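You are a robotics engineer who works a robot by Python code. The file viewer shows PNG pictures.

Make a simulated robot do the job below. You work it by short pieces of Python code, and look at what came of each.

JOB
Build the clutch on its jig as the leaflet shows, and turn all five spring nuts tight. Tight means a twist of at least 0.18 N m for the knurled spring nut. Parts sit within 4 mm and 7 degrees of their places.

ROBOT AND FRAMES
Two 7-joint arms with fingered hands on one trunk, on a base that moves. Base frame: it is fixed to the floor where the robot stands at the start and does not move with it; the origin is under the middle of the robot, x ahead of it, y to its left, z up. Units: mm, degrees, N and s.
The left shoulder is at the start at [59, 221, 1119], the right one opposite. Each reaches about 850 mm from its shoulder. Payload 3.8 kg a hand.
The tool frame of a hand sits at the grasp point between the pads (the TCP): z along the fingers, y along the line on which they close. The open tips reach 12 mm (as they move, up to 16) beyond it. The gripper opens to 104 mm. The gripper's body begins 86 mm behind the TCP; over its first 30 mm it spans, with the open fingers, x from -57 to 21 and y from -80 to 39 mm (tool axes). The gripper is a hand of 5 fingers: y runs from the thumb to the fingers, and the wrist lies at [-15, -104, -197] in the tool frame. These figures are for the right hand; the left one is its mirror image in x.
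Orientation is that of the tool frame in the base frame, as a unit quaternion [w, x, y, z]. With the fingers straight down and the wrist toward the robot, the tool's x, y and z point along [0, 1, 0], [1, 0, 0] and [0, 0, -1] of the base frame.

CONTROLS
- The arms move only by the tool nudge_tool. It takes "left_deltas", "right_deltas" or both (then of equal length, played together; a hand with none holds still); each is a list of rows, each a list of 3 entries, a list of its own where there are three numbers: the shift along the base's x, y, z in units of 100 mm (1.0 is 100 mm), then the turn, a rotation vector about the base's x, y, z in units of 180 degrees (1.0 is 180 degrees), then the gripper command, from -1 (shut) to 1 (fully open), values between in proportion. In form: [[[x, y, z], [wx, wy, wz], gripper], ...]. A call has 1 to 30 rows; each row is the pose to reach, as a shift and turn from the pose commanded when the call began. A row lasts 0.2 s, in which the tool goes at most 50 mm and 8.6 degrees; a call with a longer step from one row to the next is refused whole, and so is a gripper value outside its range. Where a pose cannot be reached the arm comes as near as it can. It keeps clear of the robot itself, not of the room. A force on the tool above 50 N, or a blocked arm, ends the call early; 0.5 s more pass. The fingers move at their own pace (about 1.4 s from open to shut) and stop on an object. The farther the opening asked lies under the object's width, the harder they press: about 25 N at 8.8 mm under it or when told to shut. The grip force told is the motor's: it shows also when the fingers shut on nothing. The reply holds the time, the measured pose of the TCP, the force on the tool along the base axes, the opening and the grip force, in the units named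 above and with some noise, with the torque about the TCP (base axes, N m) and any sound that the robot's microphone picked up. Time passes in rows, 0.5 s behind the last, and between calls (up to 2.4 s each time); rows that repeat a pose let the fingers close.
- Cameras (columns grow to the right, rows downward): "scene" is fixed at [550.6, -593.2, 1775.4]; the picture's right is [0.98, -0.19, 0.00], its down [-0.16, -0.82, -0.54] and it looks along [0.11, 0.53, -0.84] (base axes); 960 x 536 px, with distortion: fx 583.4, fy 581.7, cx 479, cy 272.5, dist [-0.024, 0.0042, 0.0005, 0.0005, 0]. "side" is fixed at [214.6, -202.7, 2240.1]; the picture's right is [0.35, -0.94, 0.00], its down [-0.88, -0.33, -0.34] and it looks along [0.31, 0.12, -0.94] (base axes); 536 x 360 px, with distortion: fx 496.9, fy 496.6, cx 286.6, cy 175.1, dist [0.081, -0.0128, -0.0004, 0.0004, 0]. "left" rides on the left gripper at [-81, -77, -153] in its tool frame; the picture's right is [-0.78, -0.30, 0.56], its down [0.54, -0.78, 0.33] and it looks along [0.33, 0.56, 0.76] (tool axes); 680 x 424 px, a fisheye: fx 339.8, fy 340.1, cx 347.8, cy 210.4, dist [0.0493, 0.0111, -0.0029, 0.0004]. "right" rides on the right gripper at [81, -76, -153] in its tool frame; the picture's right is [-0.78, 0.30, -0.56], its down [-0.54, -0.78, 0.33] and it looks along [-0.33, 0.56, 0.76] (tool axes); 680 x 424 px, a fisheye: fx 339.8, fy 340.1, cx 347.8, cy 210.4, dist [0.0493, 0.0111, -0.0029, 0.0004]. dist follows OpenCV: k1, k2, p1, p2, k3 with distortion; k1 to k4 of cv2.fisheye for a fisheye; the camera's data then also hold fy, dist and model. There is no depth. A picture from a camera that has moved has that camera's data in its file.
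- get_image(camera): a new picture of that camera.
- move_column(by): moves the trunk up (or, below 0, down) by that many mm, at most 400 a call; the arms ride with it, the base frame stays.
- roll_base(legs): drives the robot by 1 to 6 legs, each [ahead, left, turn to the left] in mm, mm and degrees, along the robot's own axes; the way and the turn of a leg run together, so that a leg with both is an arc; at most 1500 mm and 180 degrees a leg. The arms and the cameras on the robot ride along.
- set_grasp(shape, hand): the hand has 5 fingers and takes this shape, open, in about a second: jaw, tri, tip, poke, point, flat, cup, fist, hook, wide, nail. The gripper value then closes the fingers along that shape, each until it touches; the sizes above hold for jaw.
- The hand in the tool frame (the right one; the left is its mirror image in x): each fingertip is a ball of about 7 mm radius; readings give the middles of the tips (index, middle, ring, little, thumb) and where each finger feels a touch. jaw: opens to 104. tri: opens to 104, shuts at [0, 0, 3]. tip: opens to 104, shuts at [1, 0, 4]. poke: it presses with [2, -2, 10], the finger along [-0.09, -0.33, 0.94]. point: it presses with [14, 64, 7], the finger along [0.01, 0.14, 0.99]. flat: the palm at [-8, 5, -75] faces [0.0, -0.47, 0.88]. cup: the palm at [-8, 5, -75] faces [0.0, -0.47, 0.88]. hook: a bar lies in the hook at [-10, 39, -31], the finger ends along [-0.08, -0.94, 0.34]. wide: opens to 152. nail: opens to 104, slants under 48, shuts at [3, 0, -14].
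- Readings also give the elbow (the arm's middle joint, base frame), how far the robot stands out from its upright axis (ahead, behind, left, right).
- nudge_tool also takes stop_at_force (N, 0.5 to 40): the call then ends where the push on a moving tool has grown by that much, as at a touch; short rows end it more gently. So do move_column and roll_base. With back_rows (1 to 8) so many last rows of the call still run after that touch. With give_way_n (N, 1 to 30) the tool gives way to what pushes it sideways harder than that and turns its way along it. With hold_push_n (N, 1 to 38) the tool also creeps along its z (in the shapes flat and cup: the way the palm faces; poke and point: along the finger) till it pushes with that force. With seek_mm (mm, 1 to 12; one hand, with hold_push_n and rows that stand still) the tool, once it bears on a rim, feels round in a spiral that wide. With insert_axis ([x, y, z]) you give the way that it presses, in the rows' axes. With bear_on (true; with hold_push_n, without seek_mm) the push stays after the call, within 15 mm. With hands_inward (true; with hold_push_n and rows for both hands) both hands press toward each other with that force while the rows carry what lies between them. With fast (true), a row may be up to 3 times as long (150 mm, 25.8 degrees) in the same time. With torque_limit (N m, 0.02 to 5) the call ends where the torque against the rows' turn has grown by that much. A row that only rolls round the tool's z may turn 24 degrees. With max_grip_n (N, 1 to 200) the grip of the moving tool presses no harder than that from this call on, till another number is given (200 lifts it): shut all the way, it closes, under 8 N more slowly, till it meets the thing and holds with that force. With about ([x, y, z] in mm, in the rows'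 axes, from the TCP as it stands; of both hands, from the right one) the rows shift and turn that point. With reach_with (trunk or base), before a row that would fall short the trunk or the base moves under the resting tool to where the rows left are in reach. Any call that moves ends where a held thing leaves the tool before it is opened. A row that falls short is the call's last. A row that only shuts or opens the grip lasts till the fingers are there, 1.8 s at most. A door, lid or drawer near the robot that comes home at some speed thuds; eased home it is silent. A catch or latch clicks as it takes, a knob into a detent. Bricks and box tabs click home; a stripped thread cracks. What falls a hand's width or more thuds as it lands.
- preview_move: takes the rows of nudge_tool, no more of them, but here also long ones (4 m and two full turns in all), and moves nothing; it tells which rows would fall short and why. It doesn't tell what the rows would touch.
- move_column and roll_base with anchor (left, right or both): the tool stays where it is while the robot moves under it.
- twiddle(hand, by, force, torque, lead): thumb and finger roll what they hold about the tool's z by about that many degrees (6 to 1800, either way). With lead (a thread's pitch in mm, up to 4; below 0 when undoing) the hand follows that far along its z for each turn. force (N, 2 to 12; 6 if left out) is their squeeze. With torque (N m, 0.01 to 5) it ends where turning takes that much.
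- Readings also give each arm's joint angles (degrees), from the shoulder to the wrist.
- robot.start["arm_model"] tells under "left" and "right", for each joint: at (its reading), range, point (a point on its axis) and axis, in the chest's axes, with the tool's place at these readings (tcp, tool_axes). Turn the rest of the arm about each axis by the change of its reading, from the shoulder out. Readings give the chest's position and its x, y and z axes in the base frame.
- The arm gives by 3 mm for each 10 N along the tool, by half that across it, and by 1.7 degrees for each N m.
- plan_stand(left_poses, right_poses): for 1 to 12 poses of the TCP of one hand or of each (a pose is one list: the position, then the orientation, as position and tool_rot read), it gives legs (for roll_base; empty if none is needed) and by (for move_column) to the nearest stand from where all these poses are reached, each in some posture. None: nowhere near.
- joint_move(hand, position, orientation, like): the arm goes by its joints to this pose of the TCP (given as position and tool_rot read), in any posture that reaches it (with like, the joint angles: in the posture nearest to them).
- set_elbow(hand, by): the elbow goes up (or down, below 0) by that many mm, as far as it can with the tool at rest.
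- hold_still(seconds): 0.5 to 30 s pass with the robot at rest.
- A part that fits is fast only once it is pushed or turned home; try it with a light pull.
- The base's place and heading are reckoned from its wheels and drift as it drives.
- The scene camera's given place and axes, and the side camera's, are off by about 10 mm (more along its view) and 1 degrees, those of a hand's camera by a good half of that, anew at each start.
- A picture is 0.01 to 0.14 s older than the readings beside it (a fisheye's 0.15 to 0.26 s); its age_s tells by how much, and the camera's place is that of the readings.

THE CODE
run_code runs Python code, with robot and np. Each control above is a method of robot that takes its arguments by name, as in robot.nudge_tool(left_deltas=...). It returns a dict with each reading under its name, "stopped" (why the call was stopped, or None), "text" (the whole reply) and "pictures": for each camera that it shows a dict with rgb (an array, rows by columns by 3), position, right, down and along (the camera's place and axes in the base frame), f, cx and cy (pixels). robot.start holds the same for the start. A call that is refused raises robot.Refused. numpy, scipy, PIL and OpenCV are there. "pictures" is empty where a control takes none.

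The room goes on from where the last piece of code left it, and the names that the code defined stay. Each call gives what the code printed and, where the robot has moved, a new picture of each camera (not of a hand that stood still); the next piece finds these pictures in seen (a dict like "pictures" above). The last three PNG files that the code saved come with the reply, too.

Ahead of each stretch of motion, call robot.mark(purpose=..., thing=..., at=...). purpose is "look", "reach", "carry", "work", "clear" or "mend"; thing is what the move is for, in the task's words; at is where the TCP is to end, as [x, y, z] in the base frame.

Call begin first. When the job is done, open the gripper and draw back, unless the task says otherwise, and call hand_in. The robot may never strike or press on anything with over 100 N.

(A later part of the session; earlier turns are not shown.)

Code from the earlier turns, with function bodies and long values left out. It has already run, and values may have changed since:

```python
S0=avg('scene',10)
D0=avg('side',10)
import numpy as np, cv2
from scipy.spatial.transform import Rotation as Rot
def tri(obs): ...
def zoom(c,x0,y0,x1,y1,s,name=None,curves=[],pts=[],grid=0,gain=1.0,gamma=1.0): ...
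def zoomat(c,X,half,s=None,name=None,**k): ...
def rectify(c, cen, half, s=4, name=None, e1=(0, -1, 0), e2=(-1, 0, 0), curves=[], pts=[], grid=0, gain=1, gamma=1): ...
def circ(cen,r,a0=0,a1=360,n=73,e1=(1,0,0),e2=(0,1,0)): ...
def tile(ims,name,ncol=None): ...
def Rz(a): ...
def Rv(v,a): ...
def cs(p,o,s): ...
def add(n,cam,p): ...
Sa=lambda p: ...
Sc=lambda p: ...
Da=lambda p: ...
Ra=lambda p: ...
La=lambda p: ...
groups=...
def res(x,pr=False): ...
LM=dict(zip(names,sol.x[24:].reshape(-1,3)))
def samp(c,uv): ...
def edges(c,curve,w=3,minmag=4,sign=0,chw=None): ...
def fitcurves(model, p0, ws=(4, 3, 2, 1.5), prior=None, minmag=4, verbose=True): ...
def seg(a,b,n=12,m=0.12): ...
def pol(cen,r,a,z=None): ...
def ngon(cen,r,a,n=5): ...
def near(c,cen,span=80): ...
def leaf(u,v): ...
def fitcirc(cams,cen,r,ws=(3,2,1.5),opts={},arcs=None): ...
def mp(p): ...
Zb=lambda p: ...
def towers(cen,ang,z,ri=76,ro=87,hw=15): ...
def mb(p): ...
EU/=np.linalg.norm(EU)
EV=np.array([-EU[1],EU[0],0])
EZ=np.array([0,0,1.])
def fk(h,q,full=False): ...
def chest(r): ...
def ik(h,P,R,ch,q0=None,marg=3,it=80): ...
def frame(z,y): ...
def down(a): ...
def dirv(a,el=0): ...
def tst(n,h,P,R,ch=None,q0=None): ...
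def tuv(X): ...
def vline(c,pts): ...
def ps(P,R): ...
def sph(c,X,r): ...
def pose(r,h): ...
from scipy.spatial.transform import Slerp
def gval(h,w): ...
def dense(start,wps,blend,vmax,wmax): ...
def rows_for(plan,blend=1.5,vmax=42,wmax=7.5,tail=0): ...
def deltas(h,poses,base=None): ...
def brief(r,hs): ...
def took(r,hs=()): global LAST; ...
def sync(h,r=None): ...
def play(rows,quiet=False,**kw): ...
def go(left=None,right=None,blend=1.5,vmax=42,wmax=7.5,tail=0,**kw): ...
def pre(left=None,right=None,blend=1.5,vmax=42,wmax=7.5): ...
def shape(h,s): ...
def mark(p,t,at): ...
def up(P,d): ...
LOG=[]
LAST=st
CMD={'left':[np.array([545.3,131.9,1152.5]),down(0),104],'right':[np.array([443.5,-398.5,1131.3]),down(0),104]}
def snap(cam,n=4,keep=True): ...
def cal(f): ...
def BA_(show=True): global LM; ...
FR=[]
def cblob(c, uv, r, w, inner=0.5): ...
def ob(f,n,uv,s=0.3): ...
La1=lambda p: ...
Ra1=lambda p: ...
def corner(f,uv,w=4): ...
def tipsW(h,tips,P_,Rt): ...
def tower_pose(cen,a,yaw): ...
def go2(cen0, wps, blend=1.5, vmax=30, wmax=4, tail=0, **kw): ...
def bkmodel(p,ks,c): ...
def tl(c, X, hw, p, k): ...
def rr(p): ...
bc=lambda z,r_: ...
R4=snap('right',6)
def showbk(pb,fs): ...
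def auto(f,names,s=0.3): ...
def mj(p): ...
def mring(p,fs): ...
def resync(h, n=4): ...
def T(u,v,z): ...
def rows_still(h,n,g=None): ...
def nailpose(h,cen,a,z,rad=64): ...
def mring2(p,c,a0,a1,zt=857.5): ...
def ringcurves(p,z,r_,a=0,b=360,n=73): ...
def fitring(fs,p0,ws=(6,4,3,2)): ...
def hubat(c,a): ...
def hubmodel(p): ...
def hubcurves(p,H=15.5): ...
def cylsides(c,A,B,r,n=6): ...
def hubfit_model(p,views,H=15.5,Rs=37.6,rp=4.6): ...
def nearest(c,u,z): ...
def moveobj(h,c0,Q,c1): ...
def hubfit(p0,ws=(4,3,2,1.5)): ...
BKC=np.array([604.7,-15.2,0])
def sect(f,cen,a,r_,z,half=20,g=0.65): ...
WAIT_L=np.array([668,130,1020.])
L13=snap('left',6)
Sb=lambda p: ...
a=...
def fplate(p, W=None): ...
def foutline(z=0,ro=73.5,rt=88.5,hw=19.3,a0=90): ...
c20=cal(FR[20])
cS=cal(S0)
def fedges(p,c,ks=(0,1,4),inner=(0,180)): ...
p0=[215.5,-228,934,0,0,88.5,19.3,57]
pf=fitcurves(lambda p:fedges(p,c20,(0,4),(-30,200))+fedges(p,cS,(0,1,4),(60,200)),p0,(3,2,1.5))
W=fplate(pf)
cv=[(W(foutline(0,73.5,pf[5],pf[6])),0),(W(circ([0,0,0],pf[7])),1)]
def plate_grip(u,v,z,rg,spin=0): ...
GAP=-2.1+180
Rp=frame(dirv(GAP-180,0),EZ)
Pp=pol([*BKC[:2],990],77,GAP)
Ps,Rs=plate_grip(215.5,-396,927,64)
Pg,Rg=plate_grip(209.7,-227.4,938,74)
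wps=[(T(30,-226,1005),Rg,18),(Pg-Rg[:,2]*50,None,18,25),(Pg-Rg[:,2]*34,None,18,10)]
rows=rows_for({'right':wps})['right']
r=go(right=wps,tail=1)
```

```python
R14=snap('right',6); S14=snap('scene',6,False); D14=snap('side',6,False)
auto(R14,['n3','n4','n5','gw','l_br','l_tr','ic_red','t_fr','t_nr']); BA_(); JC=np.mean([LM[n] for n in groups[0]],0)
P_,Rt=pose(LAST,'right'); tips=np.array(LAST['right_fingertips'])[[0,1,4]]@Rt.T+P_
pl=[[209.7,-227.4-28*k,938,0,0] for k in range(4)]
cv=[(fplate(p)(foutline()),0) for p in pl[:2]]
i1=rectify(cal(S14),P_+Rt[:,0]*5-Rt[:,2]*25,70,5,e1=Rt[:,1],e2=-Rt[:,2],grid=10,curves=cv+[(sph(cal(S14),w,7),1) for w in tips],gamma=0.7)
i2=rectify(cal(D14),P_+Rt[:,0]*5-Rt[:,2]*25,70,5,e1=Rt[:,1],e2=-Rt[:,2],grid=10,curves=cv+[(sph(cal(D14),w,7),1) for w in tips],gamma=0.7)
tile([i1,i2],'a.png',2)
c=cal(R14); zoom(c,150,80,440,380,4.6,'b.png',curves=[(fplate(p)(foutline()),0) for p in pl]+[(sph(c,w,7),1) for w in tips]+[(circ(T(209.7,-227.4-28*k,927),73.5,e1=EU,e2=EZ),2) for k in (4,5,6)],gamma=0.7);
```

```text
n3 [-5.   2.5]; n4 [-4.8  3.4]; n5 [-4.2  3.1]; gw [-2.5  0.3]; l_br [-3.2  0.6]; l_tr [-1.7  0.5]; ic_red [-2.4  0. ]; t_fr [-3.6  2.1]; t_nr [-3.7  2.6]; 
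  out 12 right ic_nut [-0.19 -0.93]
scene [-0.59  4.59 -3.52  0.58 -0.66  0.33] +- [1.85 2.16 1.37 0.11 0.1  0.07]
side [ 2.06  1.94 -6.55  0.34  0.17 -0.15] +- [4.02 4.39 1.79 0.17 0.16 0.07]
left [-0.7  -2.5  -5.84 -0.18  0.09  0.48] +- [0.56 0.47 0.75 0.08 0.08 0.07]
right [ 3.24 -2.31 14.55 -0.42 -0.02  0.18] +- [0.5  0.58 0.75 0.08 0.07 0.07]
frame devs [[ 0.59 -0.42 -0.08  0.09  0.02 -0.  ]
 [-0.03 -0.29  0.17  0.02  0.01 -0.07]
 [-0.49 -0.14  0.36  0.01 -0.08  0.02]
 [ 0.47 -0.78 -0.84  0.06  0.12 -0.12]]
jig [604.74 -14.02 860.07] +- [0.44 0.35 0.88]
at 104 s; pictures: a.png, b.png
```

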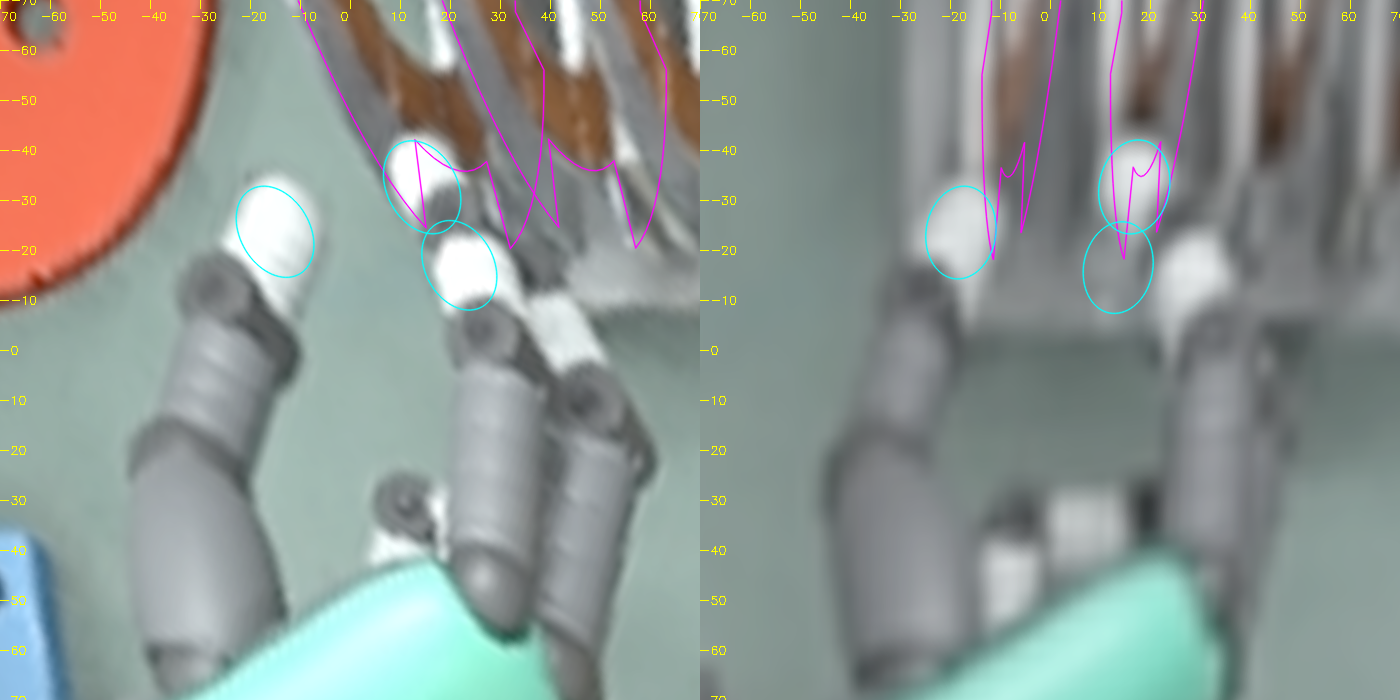

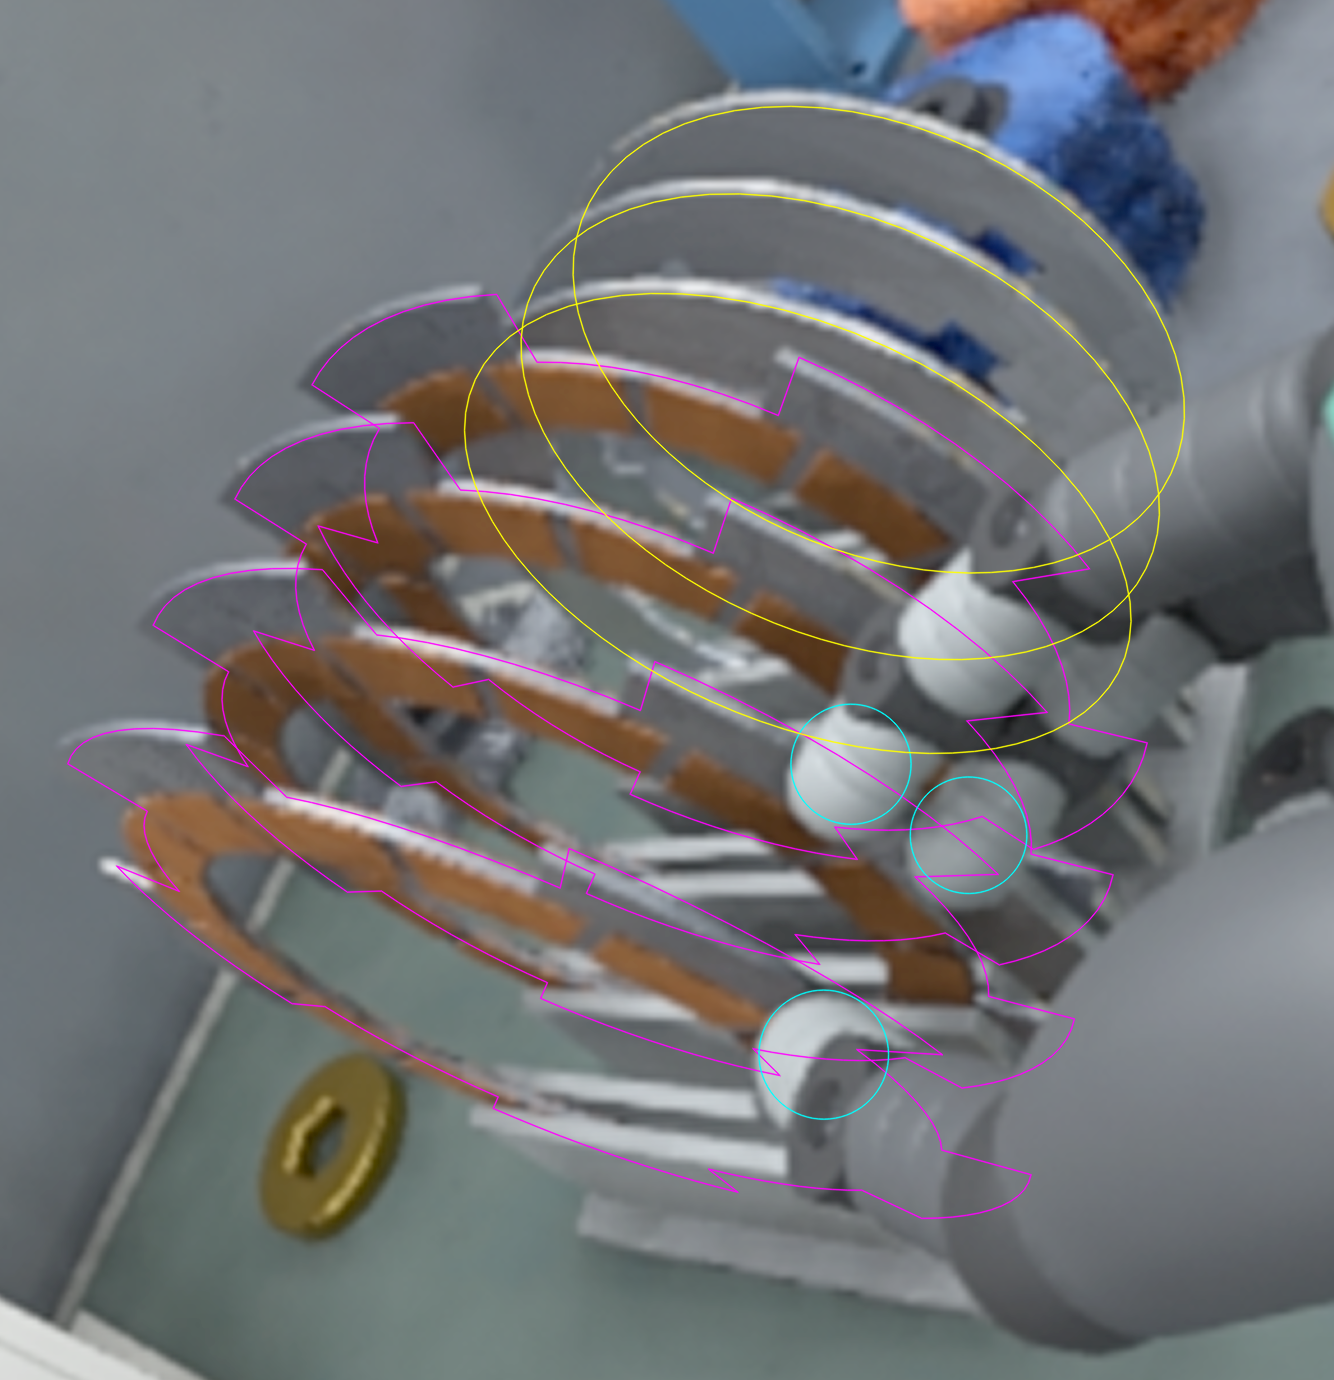

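```python
c14=cal(R14); cS=cal(S0); c20=cal(FR[20]); c4=cal(R4)
def fface(p,c,ks,inner=None,t=1.5):
    # edges of the face that looks toward the camera
    W=fplate(p); n=(W([0,0,1])-W([0,0,0]))[0]; z=t*np.sign((c['position']-W([0,0,0])[0])@n); o=[]
    for k in ks:
        a=90+72*k; o.append((c,W(circ([0,0,-z*0],88.7,a-17,a+17,10))))
        for s in (-1,1): o.append((c,W(seg(pol([0,0,z*0],76,a+s*19.45),pol([0,0,0],87,a+s*19.45),5,0.1))))
    return o
def brown(p,c,arcs):
    W=fplate(p); n=(W([0,0,1])-W([0,0,0]))[0]; z=1.5*np.sign((c['position']-W([0,0,0])[0])@n)
    return [(c,W(circ([0,0,z],73.5,90+72*k-16,90+72*k+16,10)),{'chw':[0.5,0,-0.5]}) for k in arcs]
FP=[]
for k,sp in enumerate((-0.3,-3,-0.3,-2)):
    p=fitcurves(lambda p:fface(p,cS,(0,1,4))+fface(p,c14,(0,))+brown(p,cS,(0,1,4))+brown(p,c14,(0,1)),[209.7,-227.4-28*k,938,sp,0.3],(3,2,1.5),prior=[3,3,1,5,2]); FP.append(p)
zoom(c14,150,80,440,380,4.6,'b.png',curves=[(fplate(p)(foutline(0,73.5,88.7,19.45)[:45]),0) for p in FP],gamma=0.7)
zoom(cS,575,265,720,395,8,'a.png',curves=[(fplate(p)(foutline(0,73.5,88.7,19.45)),0) for p in FP]);
```

```text
fit [ 210.15 -225.87  939.44    0.17    0.92] n 118 med 0.42 inl 0.65
fit [ 210.25 -253.73  939.39   -0.96    1.34] n 117 med 0.49 inl 0.56
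fit [ 209.68 -282.64  939.81   -0.05   -1.04] n 119 med 0.28 inl 0.75
fit [ 209.77 -310.99  939.66    0.24   -1.2 ] n 120 med 0.33 inl 0.72
at 104 s; pictures: b.png, a.png
```

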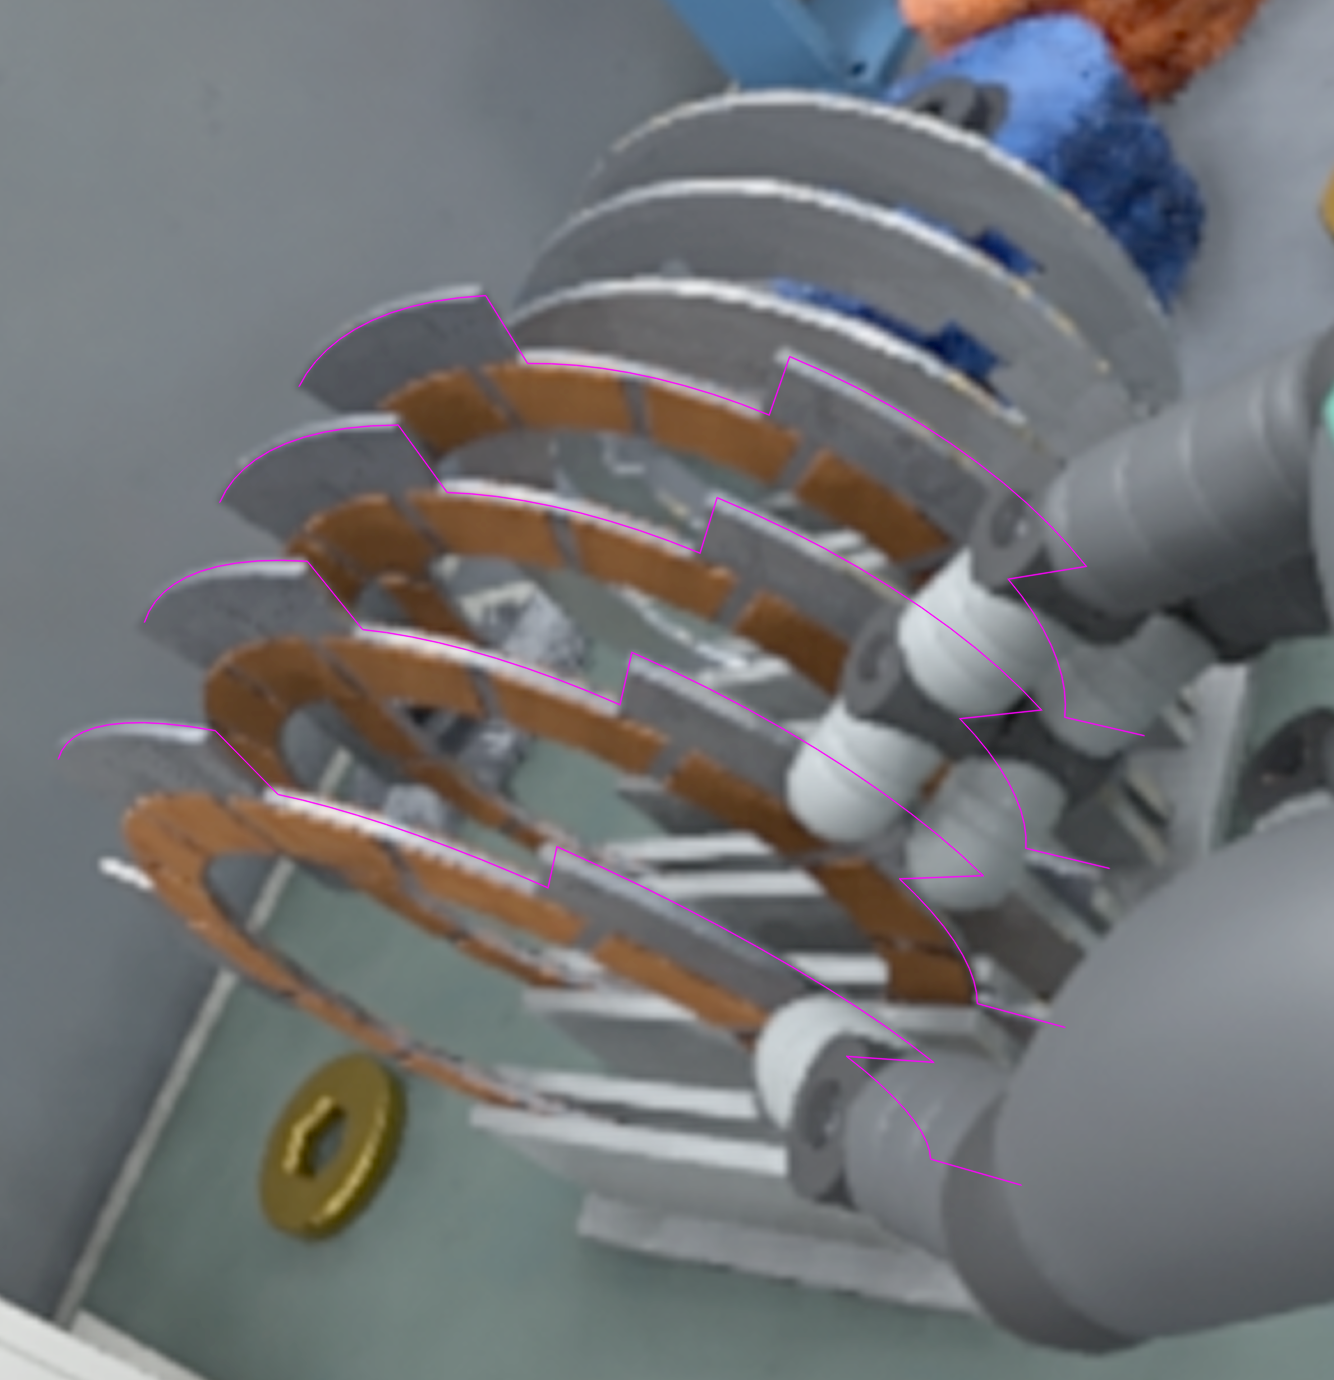

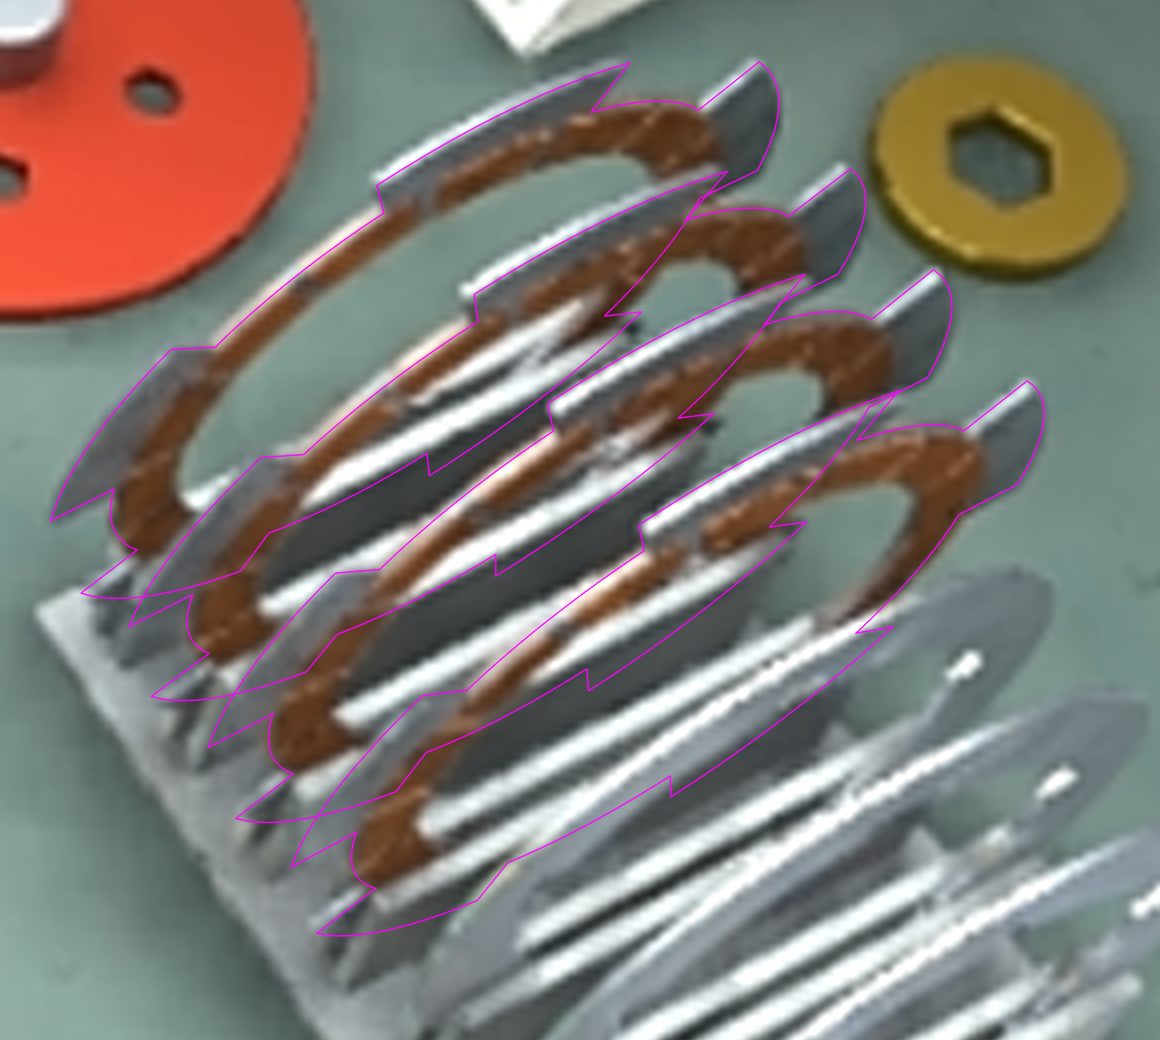

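```python
AU=np.degrees(np.arctan2(EU[1],EU[0]))
def plate_grip(v,z,rg,yaw,u=210.0,yo=1.5):
    d=dirv(AU,-18); R0=frame(d,-EV); R=R0@Rv([1,0,0],-yaw)
    return T(u,v,z)-d*rg-R@np.array([0,yo,3.]),R,d
def hand_bias(h,n=2):
    rs=LOG[-n:]; return np.mean([np.array(l[h+'_position']) for l in rs],0)-CMD[h][0]
CMD['right'][0]=CMD['right'][0]+[-0.3,-0.6,0.6]
Pg,Rg,dg=plate_grip(-226.3,939.4,79.5,10)
r=go(right=[(Pg-dg*16,Rg,12,10),(Pg,None,12,6)],blend=0.7,tail=1,stop_at_force=4)
r=go(right=[(None,None,0)],blend=0.1,tail=2); print(r['right_fingertips'])
```

```text
t=106.0 stop=None
 right: P=[ 793.5 -190.7  965.3] dP=[-1.24  1.06  0.5 ] dR=[ 0.14 -0.03 -0.  ] F=[-2.1, 1.5, 0.6] M=[-0.02, -0.03, -0.09] w=11.0 gf=0.0 q=[58, 6, -31, 66, -40, -64, 142] el=[295, -238, 941]
  right_touch: [None, [-7.0, 30.7, 0.1], None, None, None]
  right joints allow a turn about the tool's z of: [200.0, -200.0]
t=107.3 stop=None
 right: P=[ 794.5 -191.8  965.1] dP=[-0.24 -0.04  0.3 ] dR=[ 0.16 -0.02  0.16] F=[-0.2, -0.1, 0.0] M=[-0.01, -0.01, 0.04] w=0.2 gf=25.5 q=[58, 6, -31, 66, -39, -64, 142] el=[295, -240, 938]
  left_mean force: [0.06, -0.23, 0.07]
  right_mean force: [-0.35, 0.19, 0.33]
  right_touch: [[8.0, 2.6, 2.9], [-10.4, 2.7, 2.4], None, None, [-0.9, -0.5, 2.5]]
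  right joints allow a turn about the tool's z of: [200.0, -200.0]
[[8.8, 7.1, 3.9], [-10.6, 7.2, 4.2], [-24.7, -7.5, -59.7], [-36.0, -7.0, -65.2], [0.4, -4.5, 2.8]]
at 107 s; pictures: scene, right, side
```

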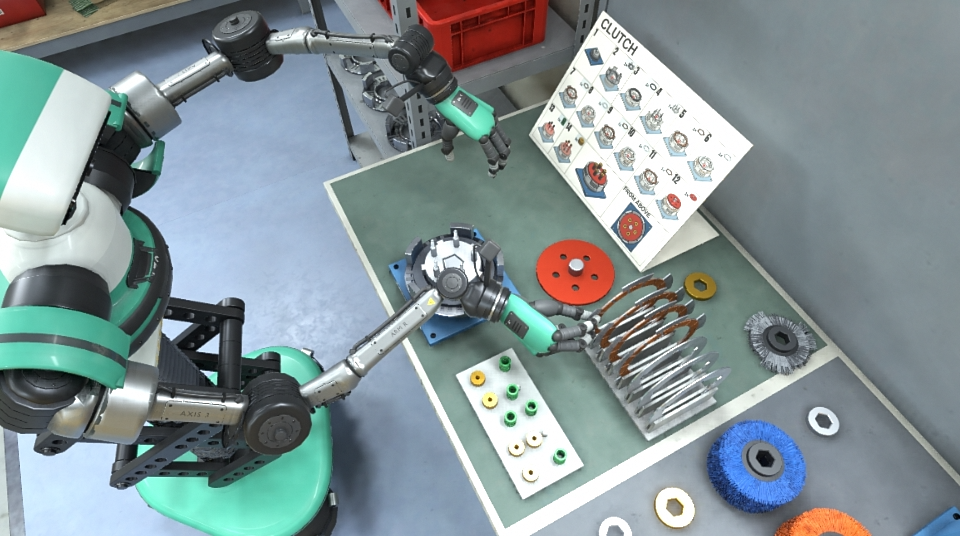

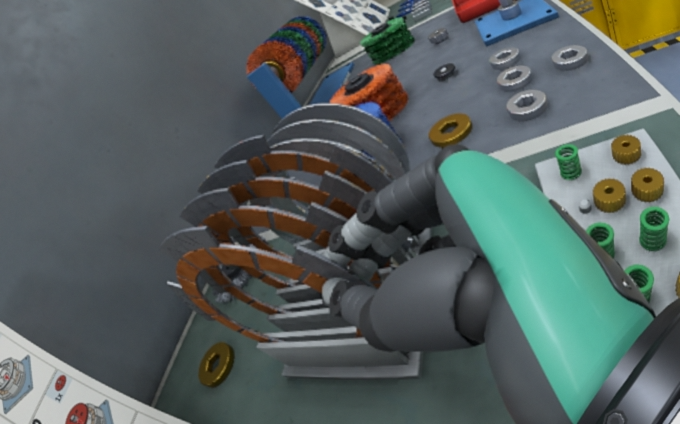

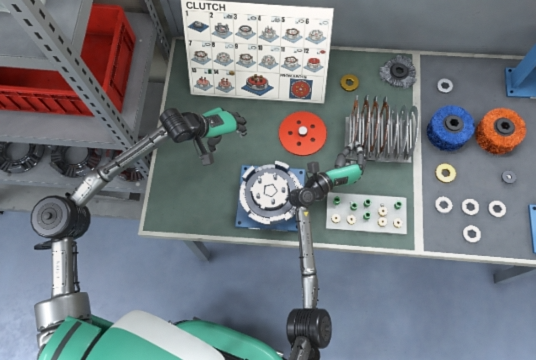

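```python
mark('carry','first friction plate',pol([*BKC[:2],925],82,GAP))
a=CMD['right'][0].copy()
r=go(right=[(up(a,12),None,0,8),(up(a,58),None,0,18),(up(a,62)-EU*60+EV*4,None,0,25)],blend=1.0,tail=2); print(r['right_fingertips'])
R15=snap('right',4,False); S15=snap('scene',5,False); D15=snap('side',5,False)
p=[150,-222,1001.4,0,0]
tile([zoomat(cal(f),T(*p[:3]),hw,360/hw,curves=[(fplate(p)(foutline(0,73.5,88.7,19.45)),0)],gamma=0.7) for f,hw in ((R15,130),(S15,75),(D15,50))],'a.png',2)
```

```text
t=109.6 stop=None
 right: P=[ 737.8 -204.2 1028.4] dP=[1.74 0.73 1.6 ] dR=[0.05 0.22 0.09] F=[0.5, -0.2, -1.2] M=[-0.03, 0.09, -0.02] w=0.2 gf=25.0 q=[54, 14, -30, 89, -32, -76, 131] el=[277, -276, 928]
  left_mean force: [0.23, 0.22, 0.16]
  right_mean force: [-0.29, -0.13, -1.04]
  right_touch: [[7.4, 2.3, 2.4], [-7.7, 2.7, 3.2], None, None, [-0.5, -1.7, 2.7]]
  right joints allow a turn about the tool's z of: [120.0, -180.0]
[[7.2, 6.9, 4.1], [-8.0, 7.4, 3.5], [-25.0, -5.2, -64.5], [-36.6, -5.0, -70.1], [0.4, -4.5, 2.8]]
at 110 s; pictures: scene, right, side, a.png
```

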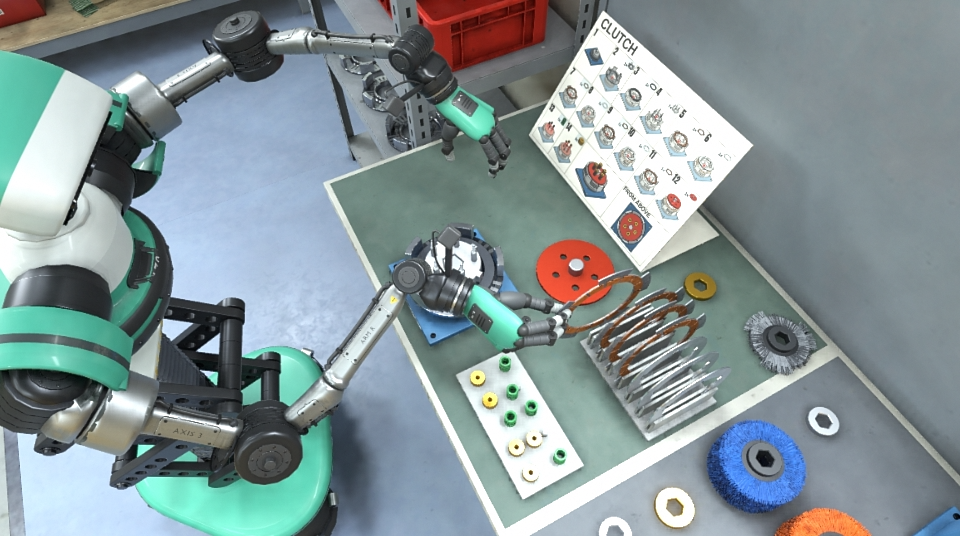

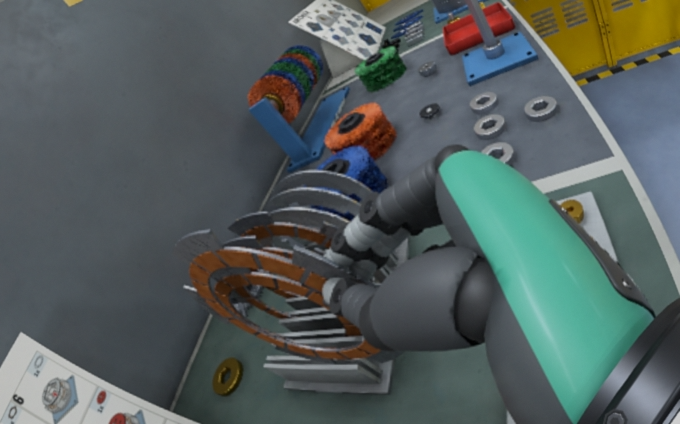

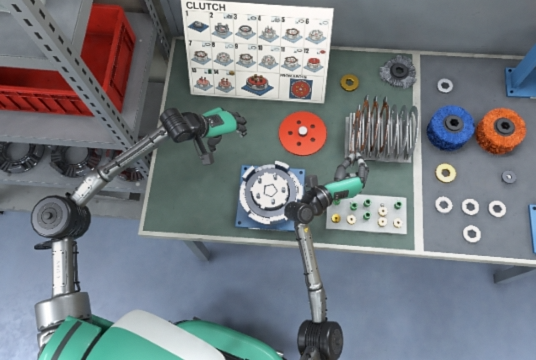

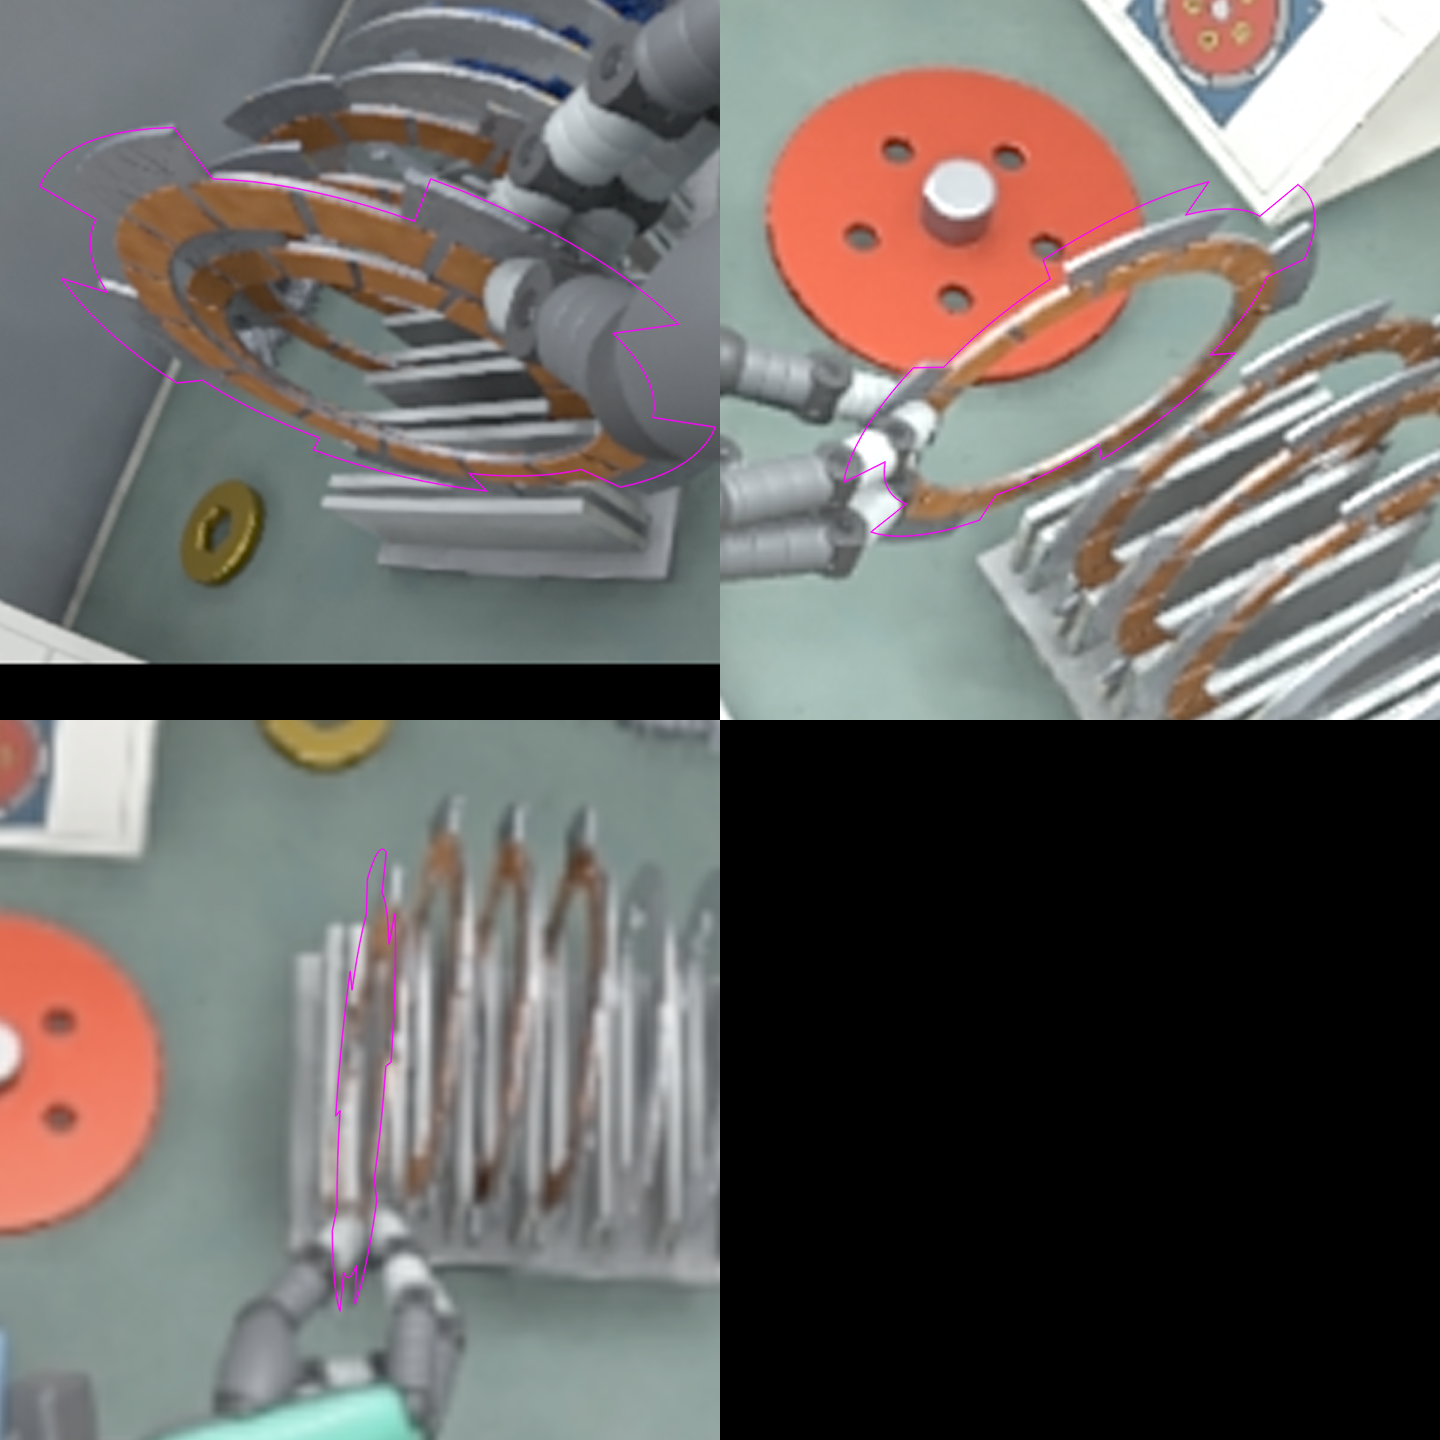

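```python
def plate_in_tool(rg,droop,spin):
    # plate coords: x toward far side, y to the left (tool +x), n up (tool +y)
    B=np.array([[0,1,0],[0,0,1],[1,0,0]],float)   # columns: far=z_tool, left=x_tool, up=y_tool
    Q=B@Rv([0,1,0],droop)@Rz(spin); return np.array([0,1.2,3])+Q@np.array([rg,0,0]),Q
def clearance(rows,rg,ro,spin,left_in_rack,droops=(4,20)):
    best={}
    for P,R,g in rows:
        for dr in droops:
            c,Q=plate_in_tool(rg,dr,spin); X=(circ([0,0,0],ro,n=48)@Q.T+c)@R.T+P; U=tuv(X); rr_=np.hypot(U[:,0],U[:,1])
            d={'studs':np.hypot(np.maximum(rr_-44,0),np.maximum(U[:,2]-967,0)).min(),'towers':np.hypot(np.maximum(rr_-90,0),np.maximum(U[:,2]-926,0)).min(),'low':U[:,2].min()}
            for v,z,r_ in left_in_rack: d['rack']=min(d.get('rack',1e9),np.hypot(U[:,1]-v,np.maximum(np.hypot(U[:,0]-210,U[:,2]-z)-r_,0)).min())
            for k,x in d.items(): best[k]=min(best.get(k,1e9),round(float(x),1))
        Hh=np.array([[81,-76,-153],[100,-90,-175],[-15,-104,-197],[0,-64,-160],[0,-50,-60],[-45,20,-86]])@R.T+P; U=tuv(Hh)
        for q_,nm in zip(U,('cam','cam','wrist','flange','thumb','hand')):
            dt=np.hypot(max(-131-q_[0],0),max(q_[2]-851,0)); dj=min(np.hypot(max(np.hypot(q_[0],q_[1])-44,0),max(q_[2]-967,0)),np.hypot(max(np.hypot(q_[0],q_[1])-90,0),max(q_[2]-926,0)))
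            best[nm]=min(best.get(nm,1e9),round(float(min(dt,dj)),1))
    return best
RACK={'F2':(-254.3,939.4,89),'F3':(-282.4,939.4,89),'F4':(-310.5,939.4,89),'S1':(-338.5,931,74),'S2':(-366.5,931,74),'S3':(-394.5,931,74)}
def hand_for_plate(c,Qw,rg,droop,spin):
    ct,Qt=plate_in_tool(rg,droop,spin); R=Qw@Qt.T; return np.asarray(c,float)-R@ct,R
Pp,Rp=hand_for_plate(up(BKC,992),Rz(-2.1),79.5,13,-6)
a=CMD['right'][0].copy(); Rm=Slerp([0,1],Rot.from_matrix([CMD['right'][1],Rp]))(0.12).as_matrix()
wps=[(a-EU*65+EV*30,Rm,0,28),(up(Pp,10),Rp,0,28),(Pp,None,0,10)]
rows=rows_for({'right':wps},wmax=6)['right']; print(len(rows),clearance(rows,79.5,89,-6,RACK.values(),(4,13)),clearance(rows[8:],79.5,89,-6,RACK.values(),(20,)))
pre(right=wps,wmax=6);
```

```text
19 {'studs': 45.2, 'towers': 61.0, 'low': 904.8, 'rack': 14.9, 'cam': 63.0, 'wrist': 97.4, 'flange': 91.5, 'thumb': 28.1, 'hand': 102.2} {'studs': 44.1, 'towers': 45.5, 'low': 919.0, 'rack': 96.1, 'cam': 63.0, 'wrist': 97.4, 'flange': 91.5, 'thumb': 28.1, 'hand': 102.2}
19 rows: every row is in reach
right fingertips at the last pose, as now bent (base frame): [[525.0, -5.0, 998.0], [526.0, -20.0, 998.0], [462.0, -41.0, 971.0], [458.0, -53.0, 970.0], [527.0, -11.0, 986.0]]
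at 110 s; pictures: scene, side
```

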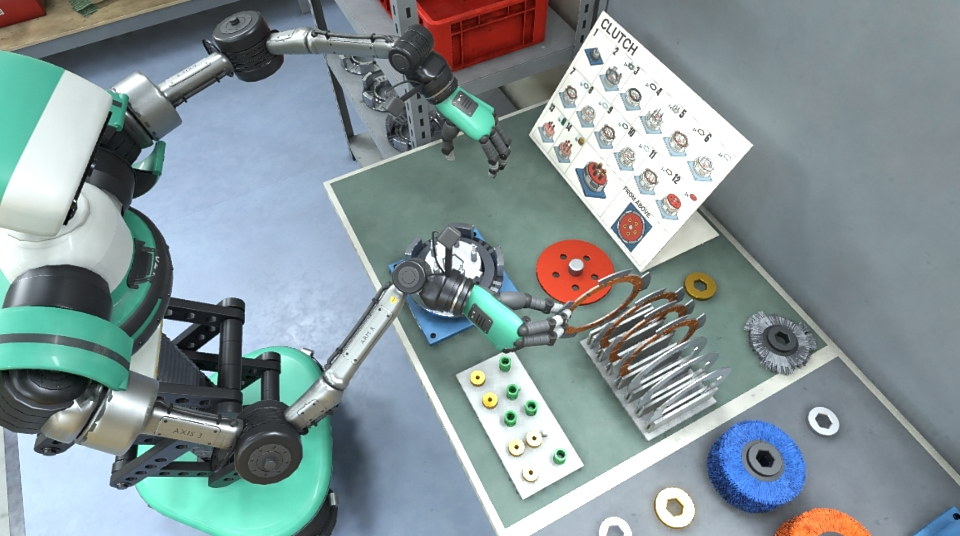

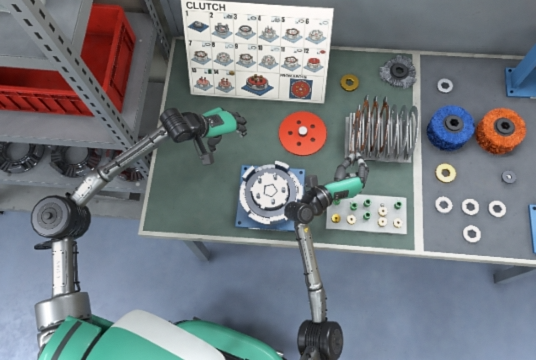

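```python
r=go(right=wps,wmax=6,tail=2); print(r['right_fingertips'])
def pmap(p):
    Q=Rot.from_rotvec(np.radians([p[4],p[5],0])).as_matrix()@Rz(p[3]); return lambda X:np.atleast_2d(X)@Q.T+p[:3]
def look3(n=4):
    l=snap('left',n,False); 
    for k in ('position','right','down','along'): l[k]=L13[k]
    l['d']=L13['d']
    return [l,snap('scene',n+1,False),snap('right',n,False),snap('side',n,False)]
fs=look3()
def showF(p,fs,name='a.png'):
    W=pmap(p); cv=[(W(foutline(1.5,73.5,88.7,19.45,180)),0),(W(circ([0,0,1.5],58.2)),0)]
    tile([zoomat(cal(f),p[:3],hw,360/hw,curves=cv,gamma=0.8) for f,hw in zip(fs,(170,68,150,45))],name,2)
p=np.array([*BKC[:2],992,-2.1,0,0]); showF(p,fs)
```

```text
t=114.1 stop=None
 right: P=[521.8 -13.2 991.1] dP=[-0.81 -0.73  0.94] dR=[ 0.11  0.2  -0.37] F=[1.0, 0.0, 0.3] M=[-0.01, 0.08, 0.0] w=0.2 gf=25.1 q=[45, 28, -76, 102, -102, -79, 112] el=[222, -334, 900]
  left_mean force: [0.0, 0.06, -0.11]
  right_mean force: [-0.34, 0.16, -1.32]
  right_touch: [[7.0, 3.6, 2.6], [-7.8, 3.2, 3.8], None, None, [0.5, -1.3, 3.8]]
  right joints allow a turn about the tool's z of: [100.0, -270.0]
[[7.2, 6.9, 4.1], [-8.8, 7.3, 4.8], [-25.3, -3.9, -65.5], [-36.6, -5.0, -70.1], [0.4, -4.5, 2.8]]
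at 114 s; pictures: scene, right, side, a.png
```

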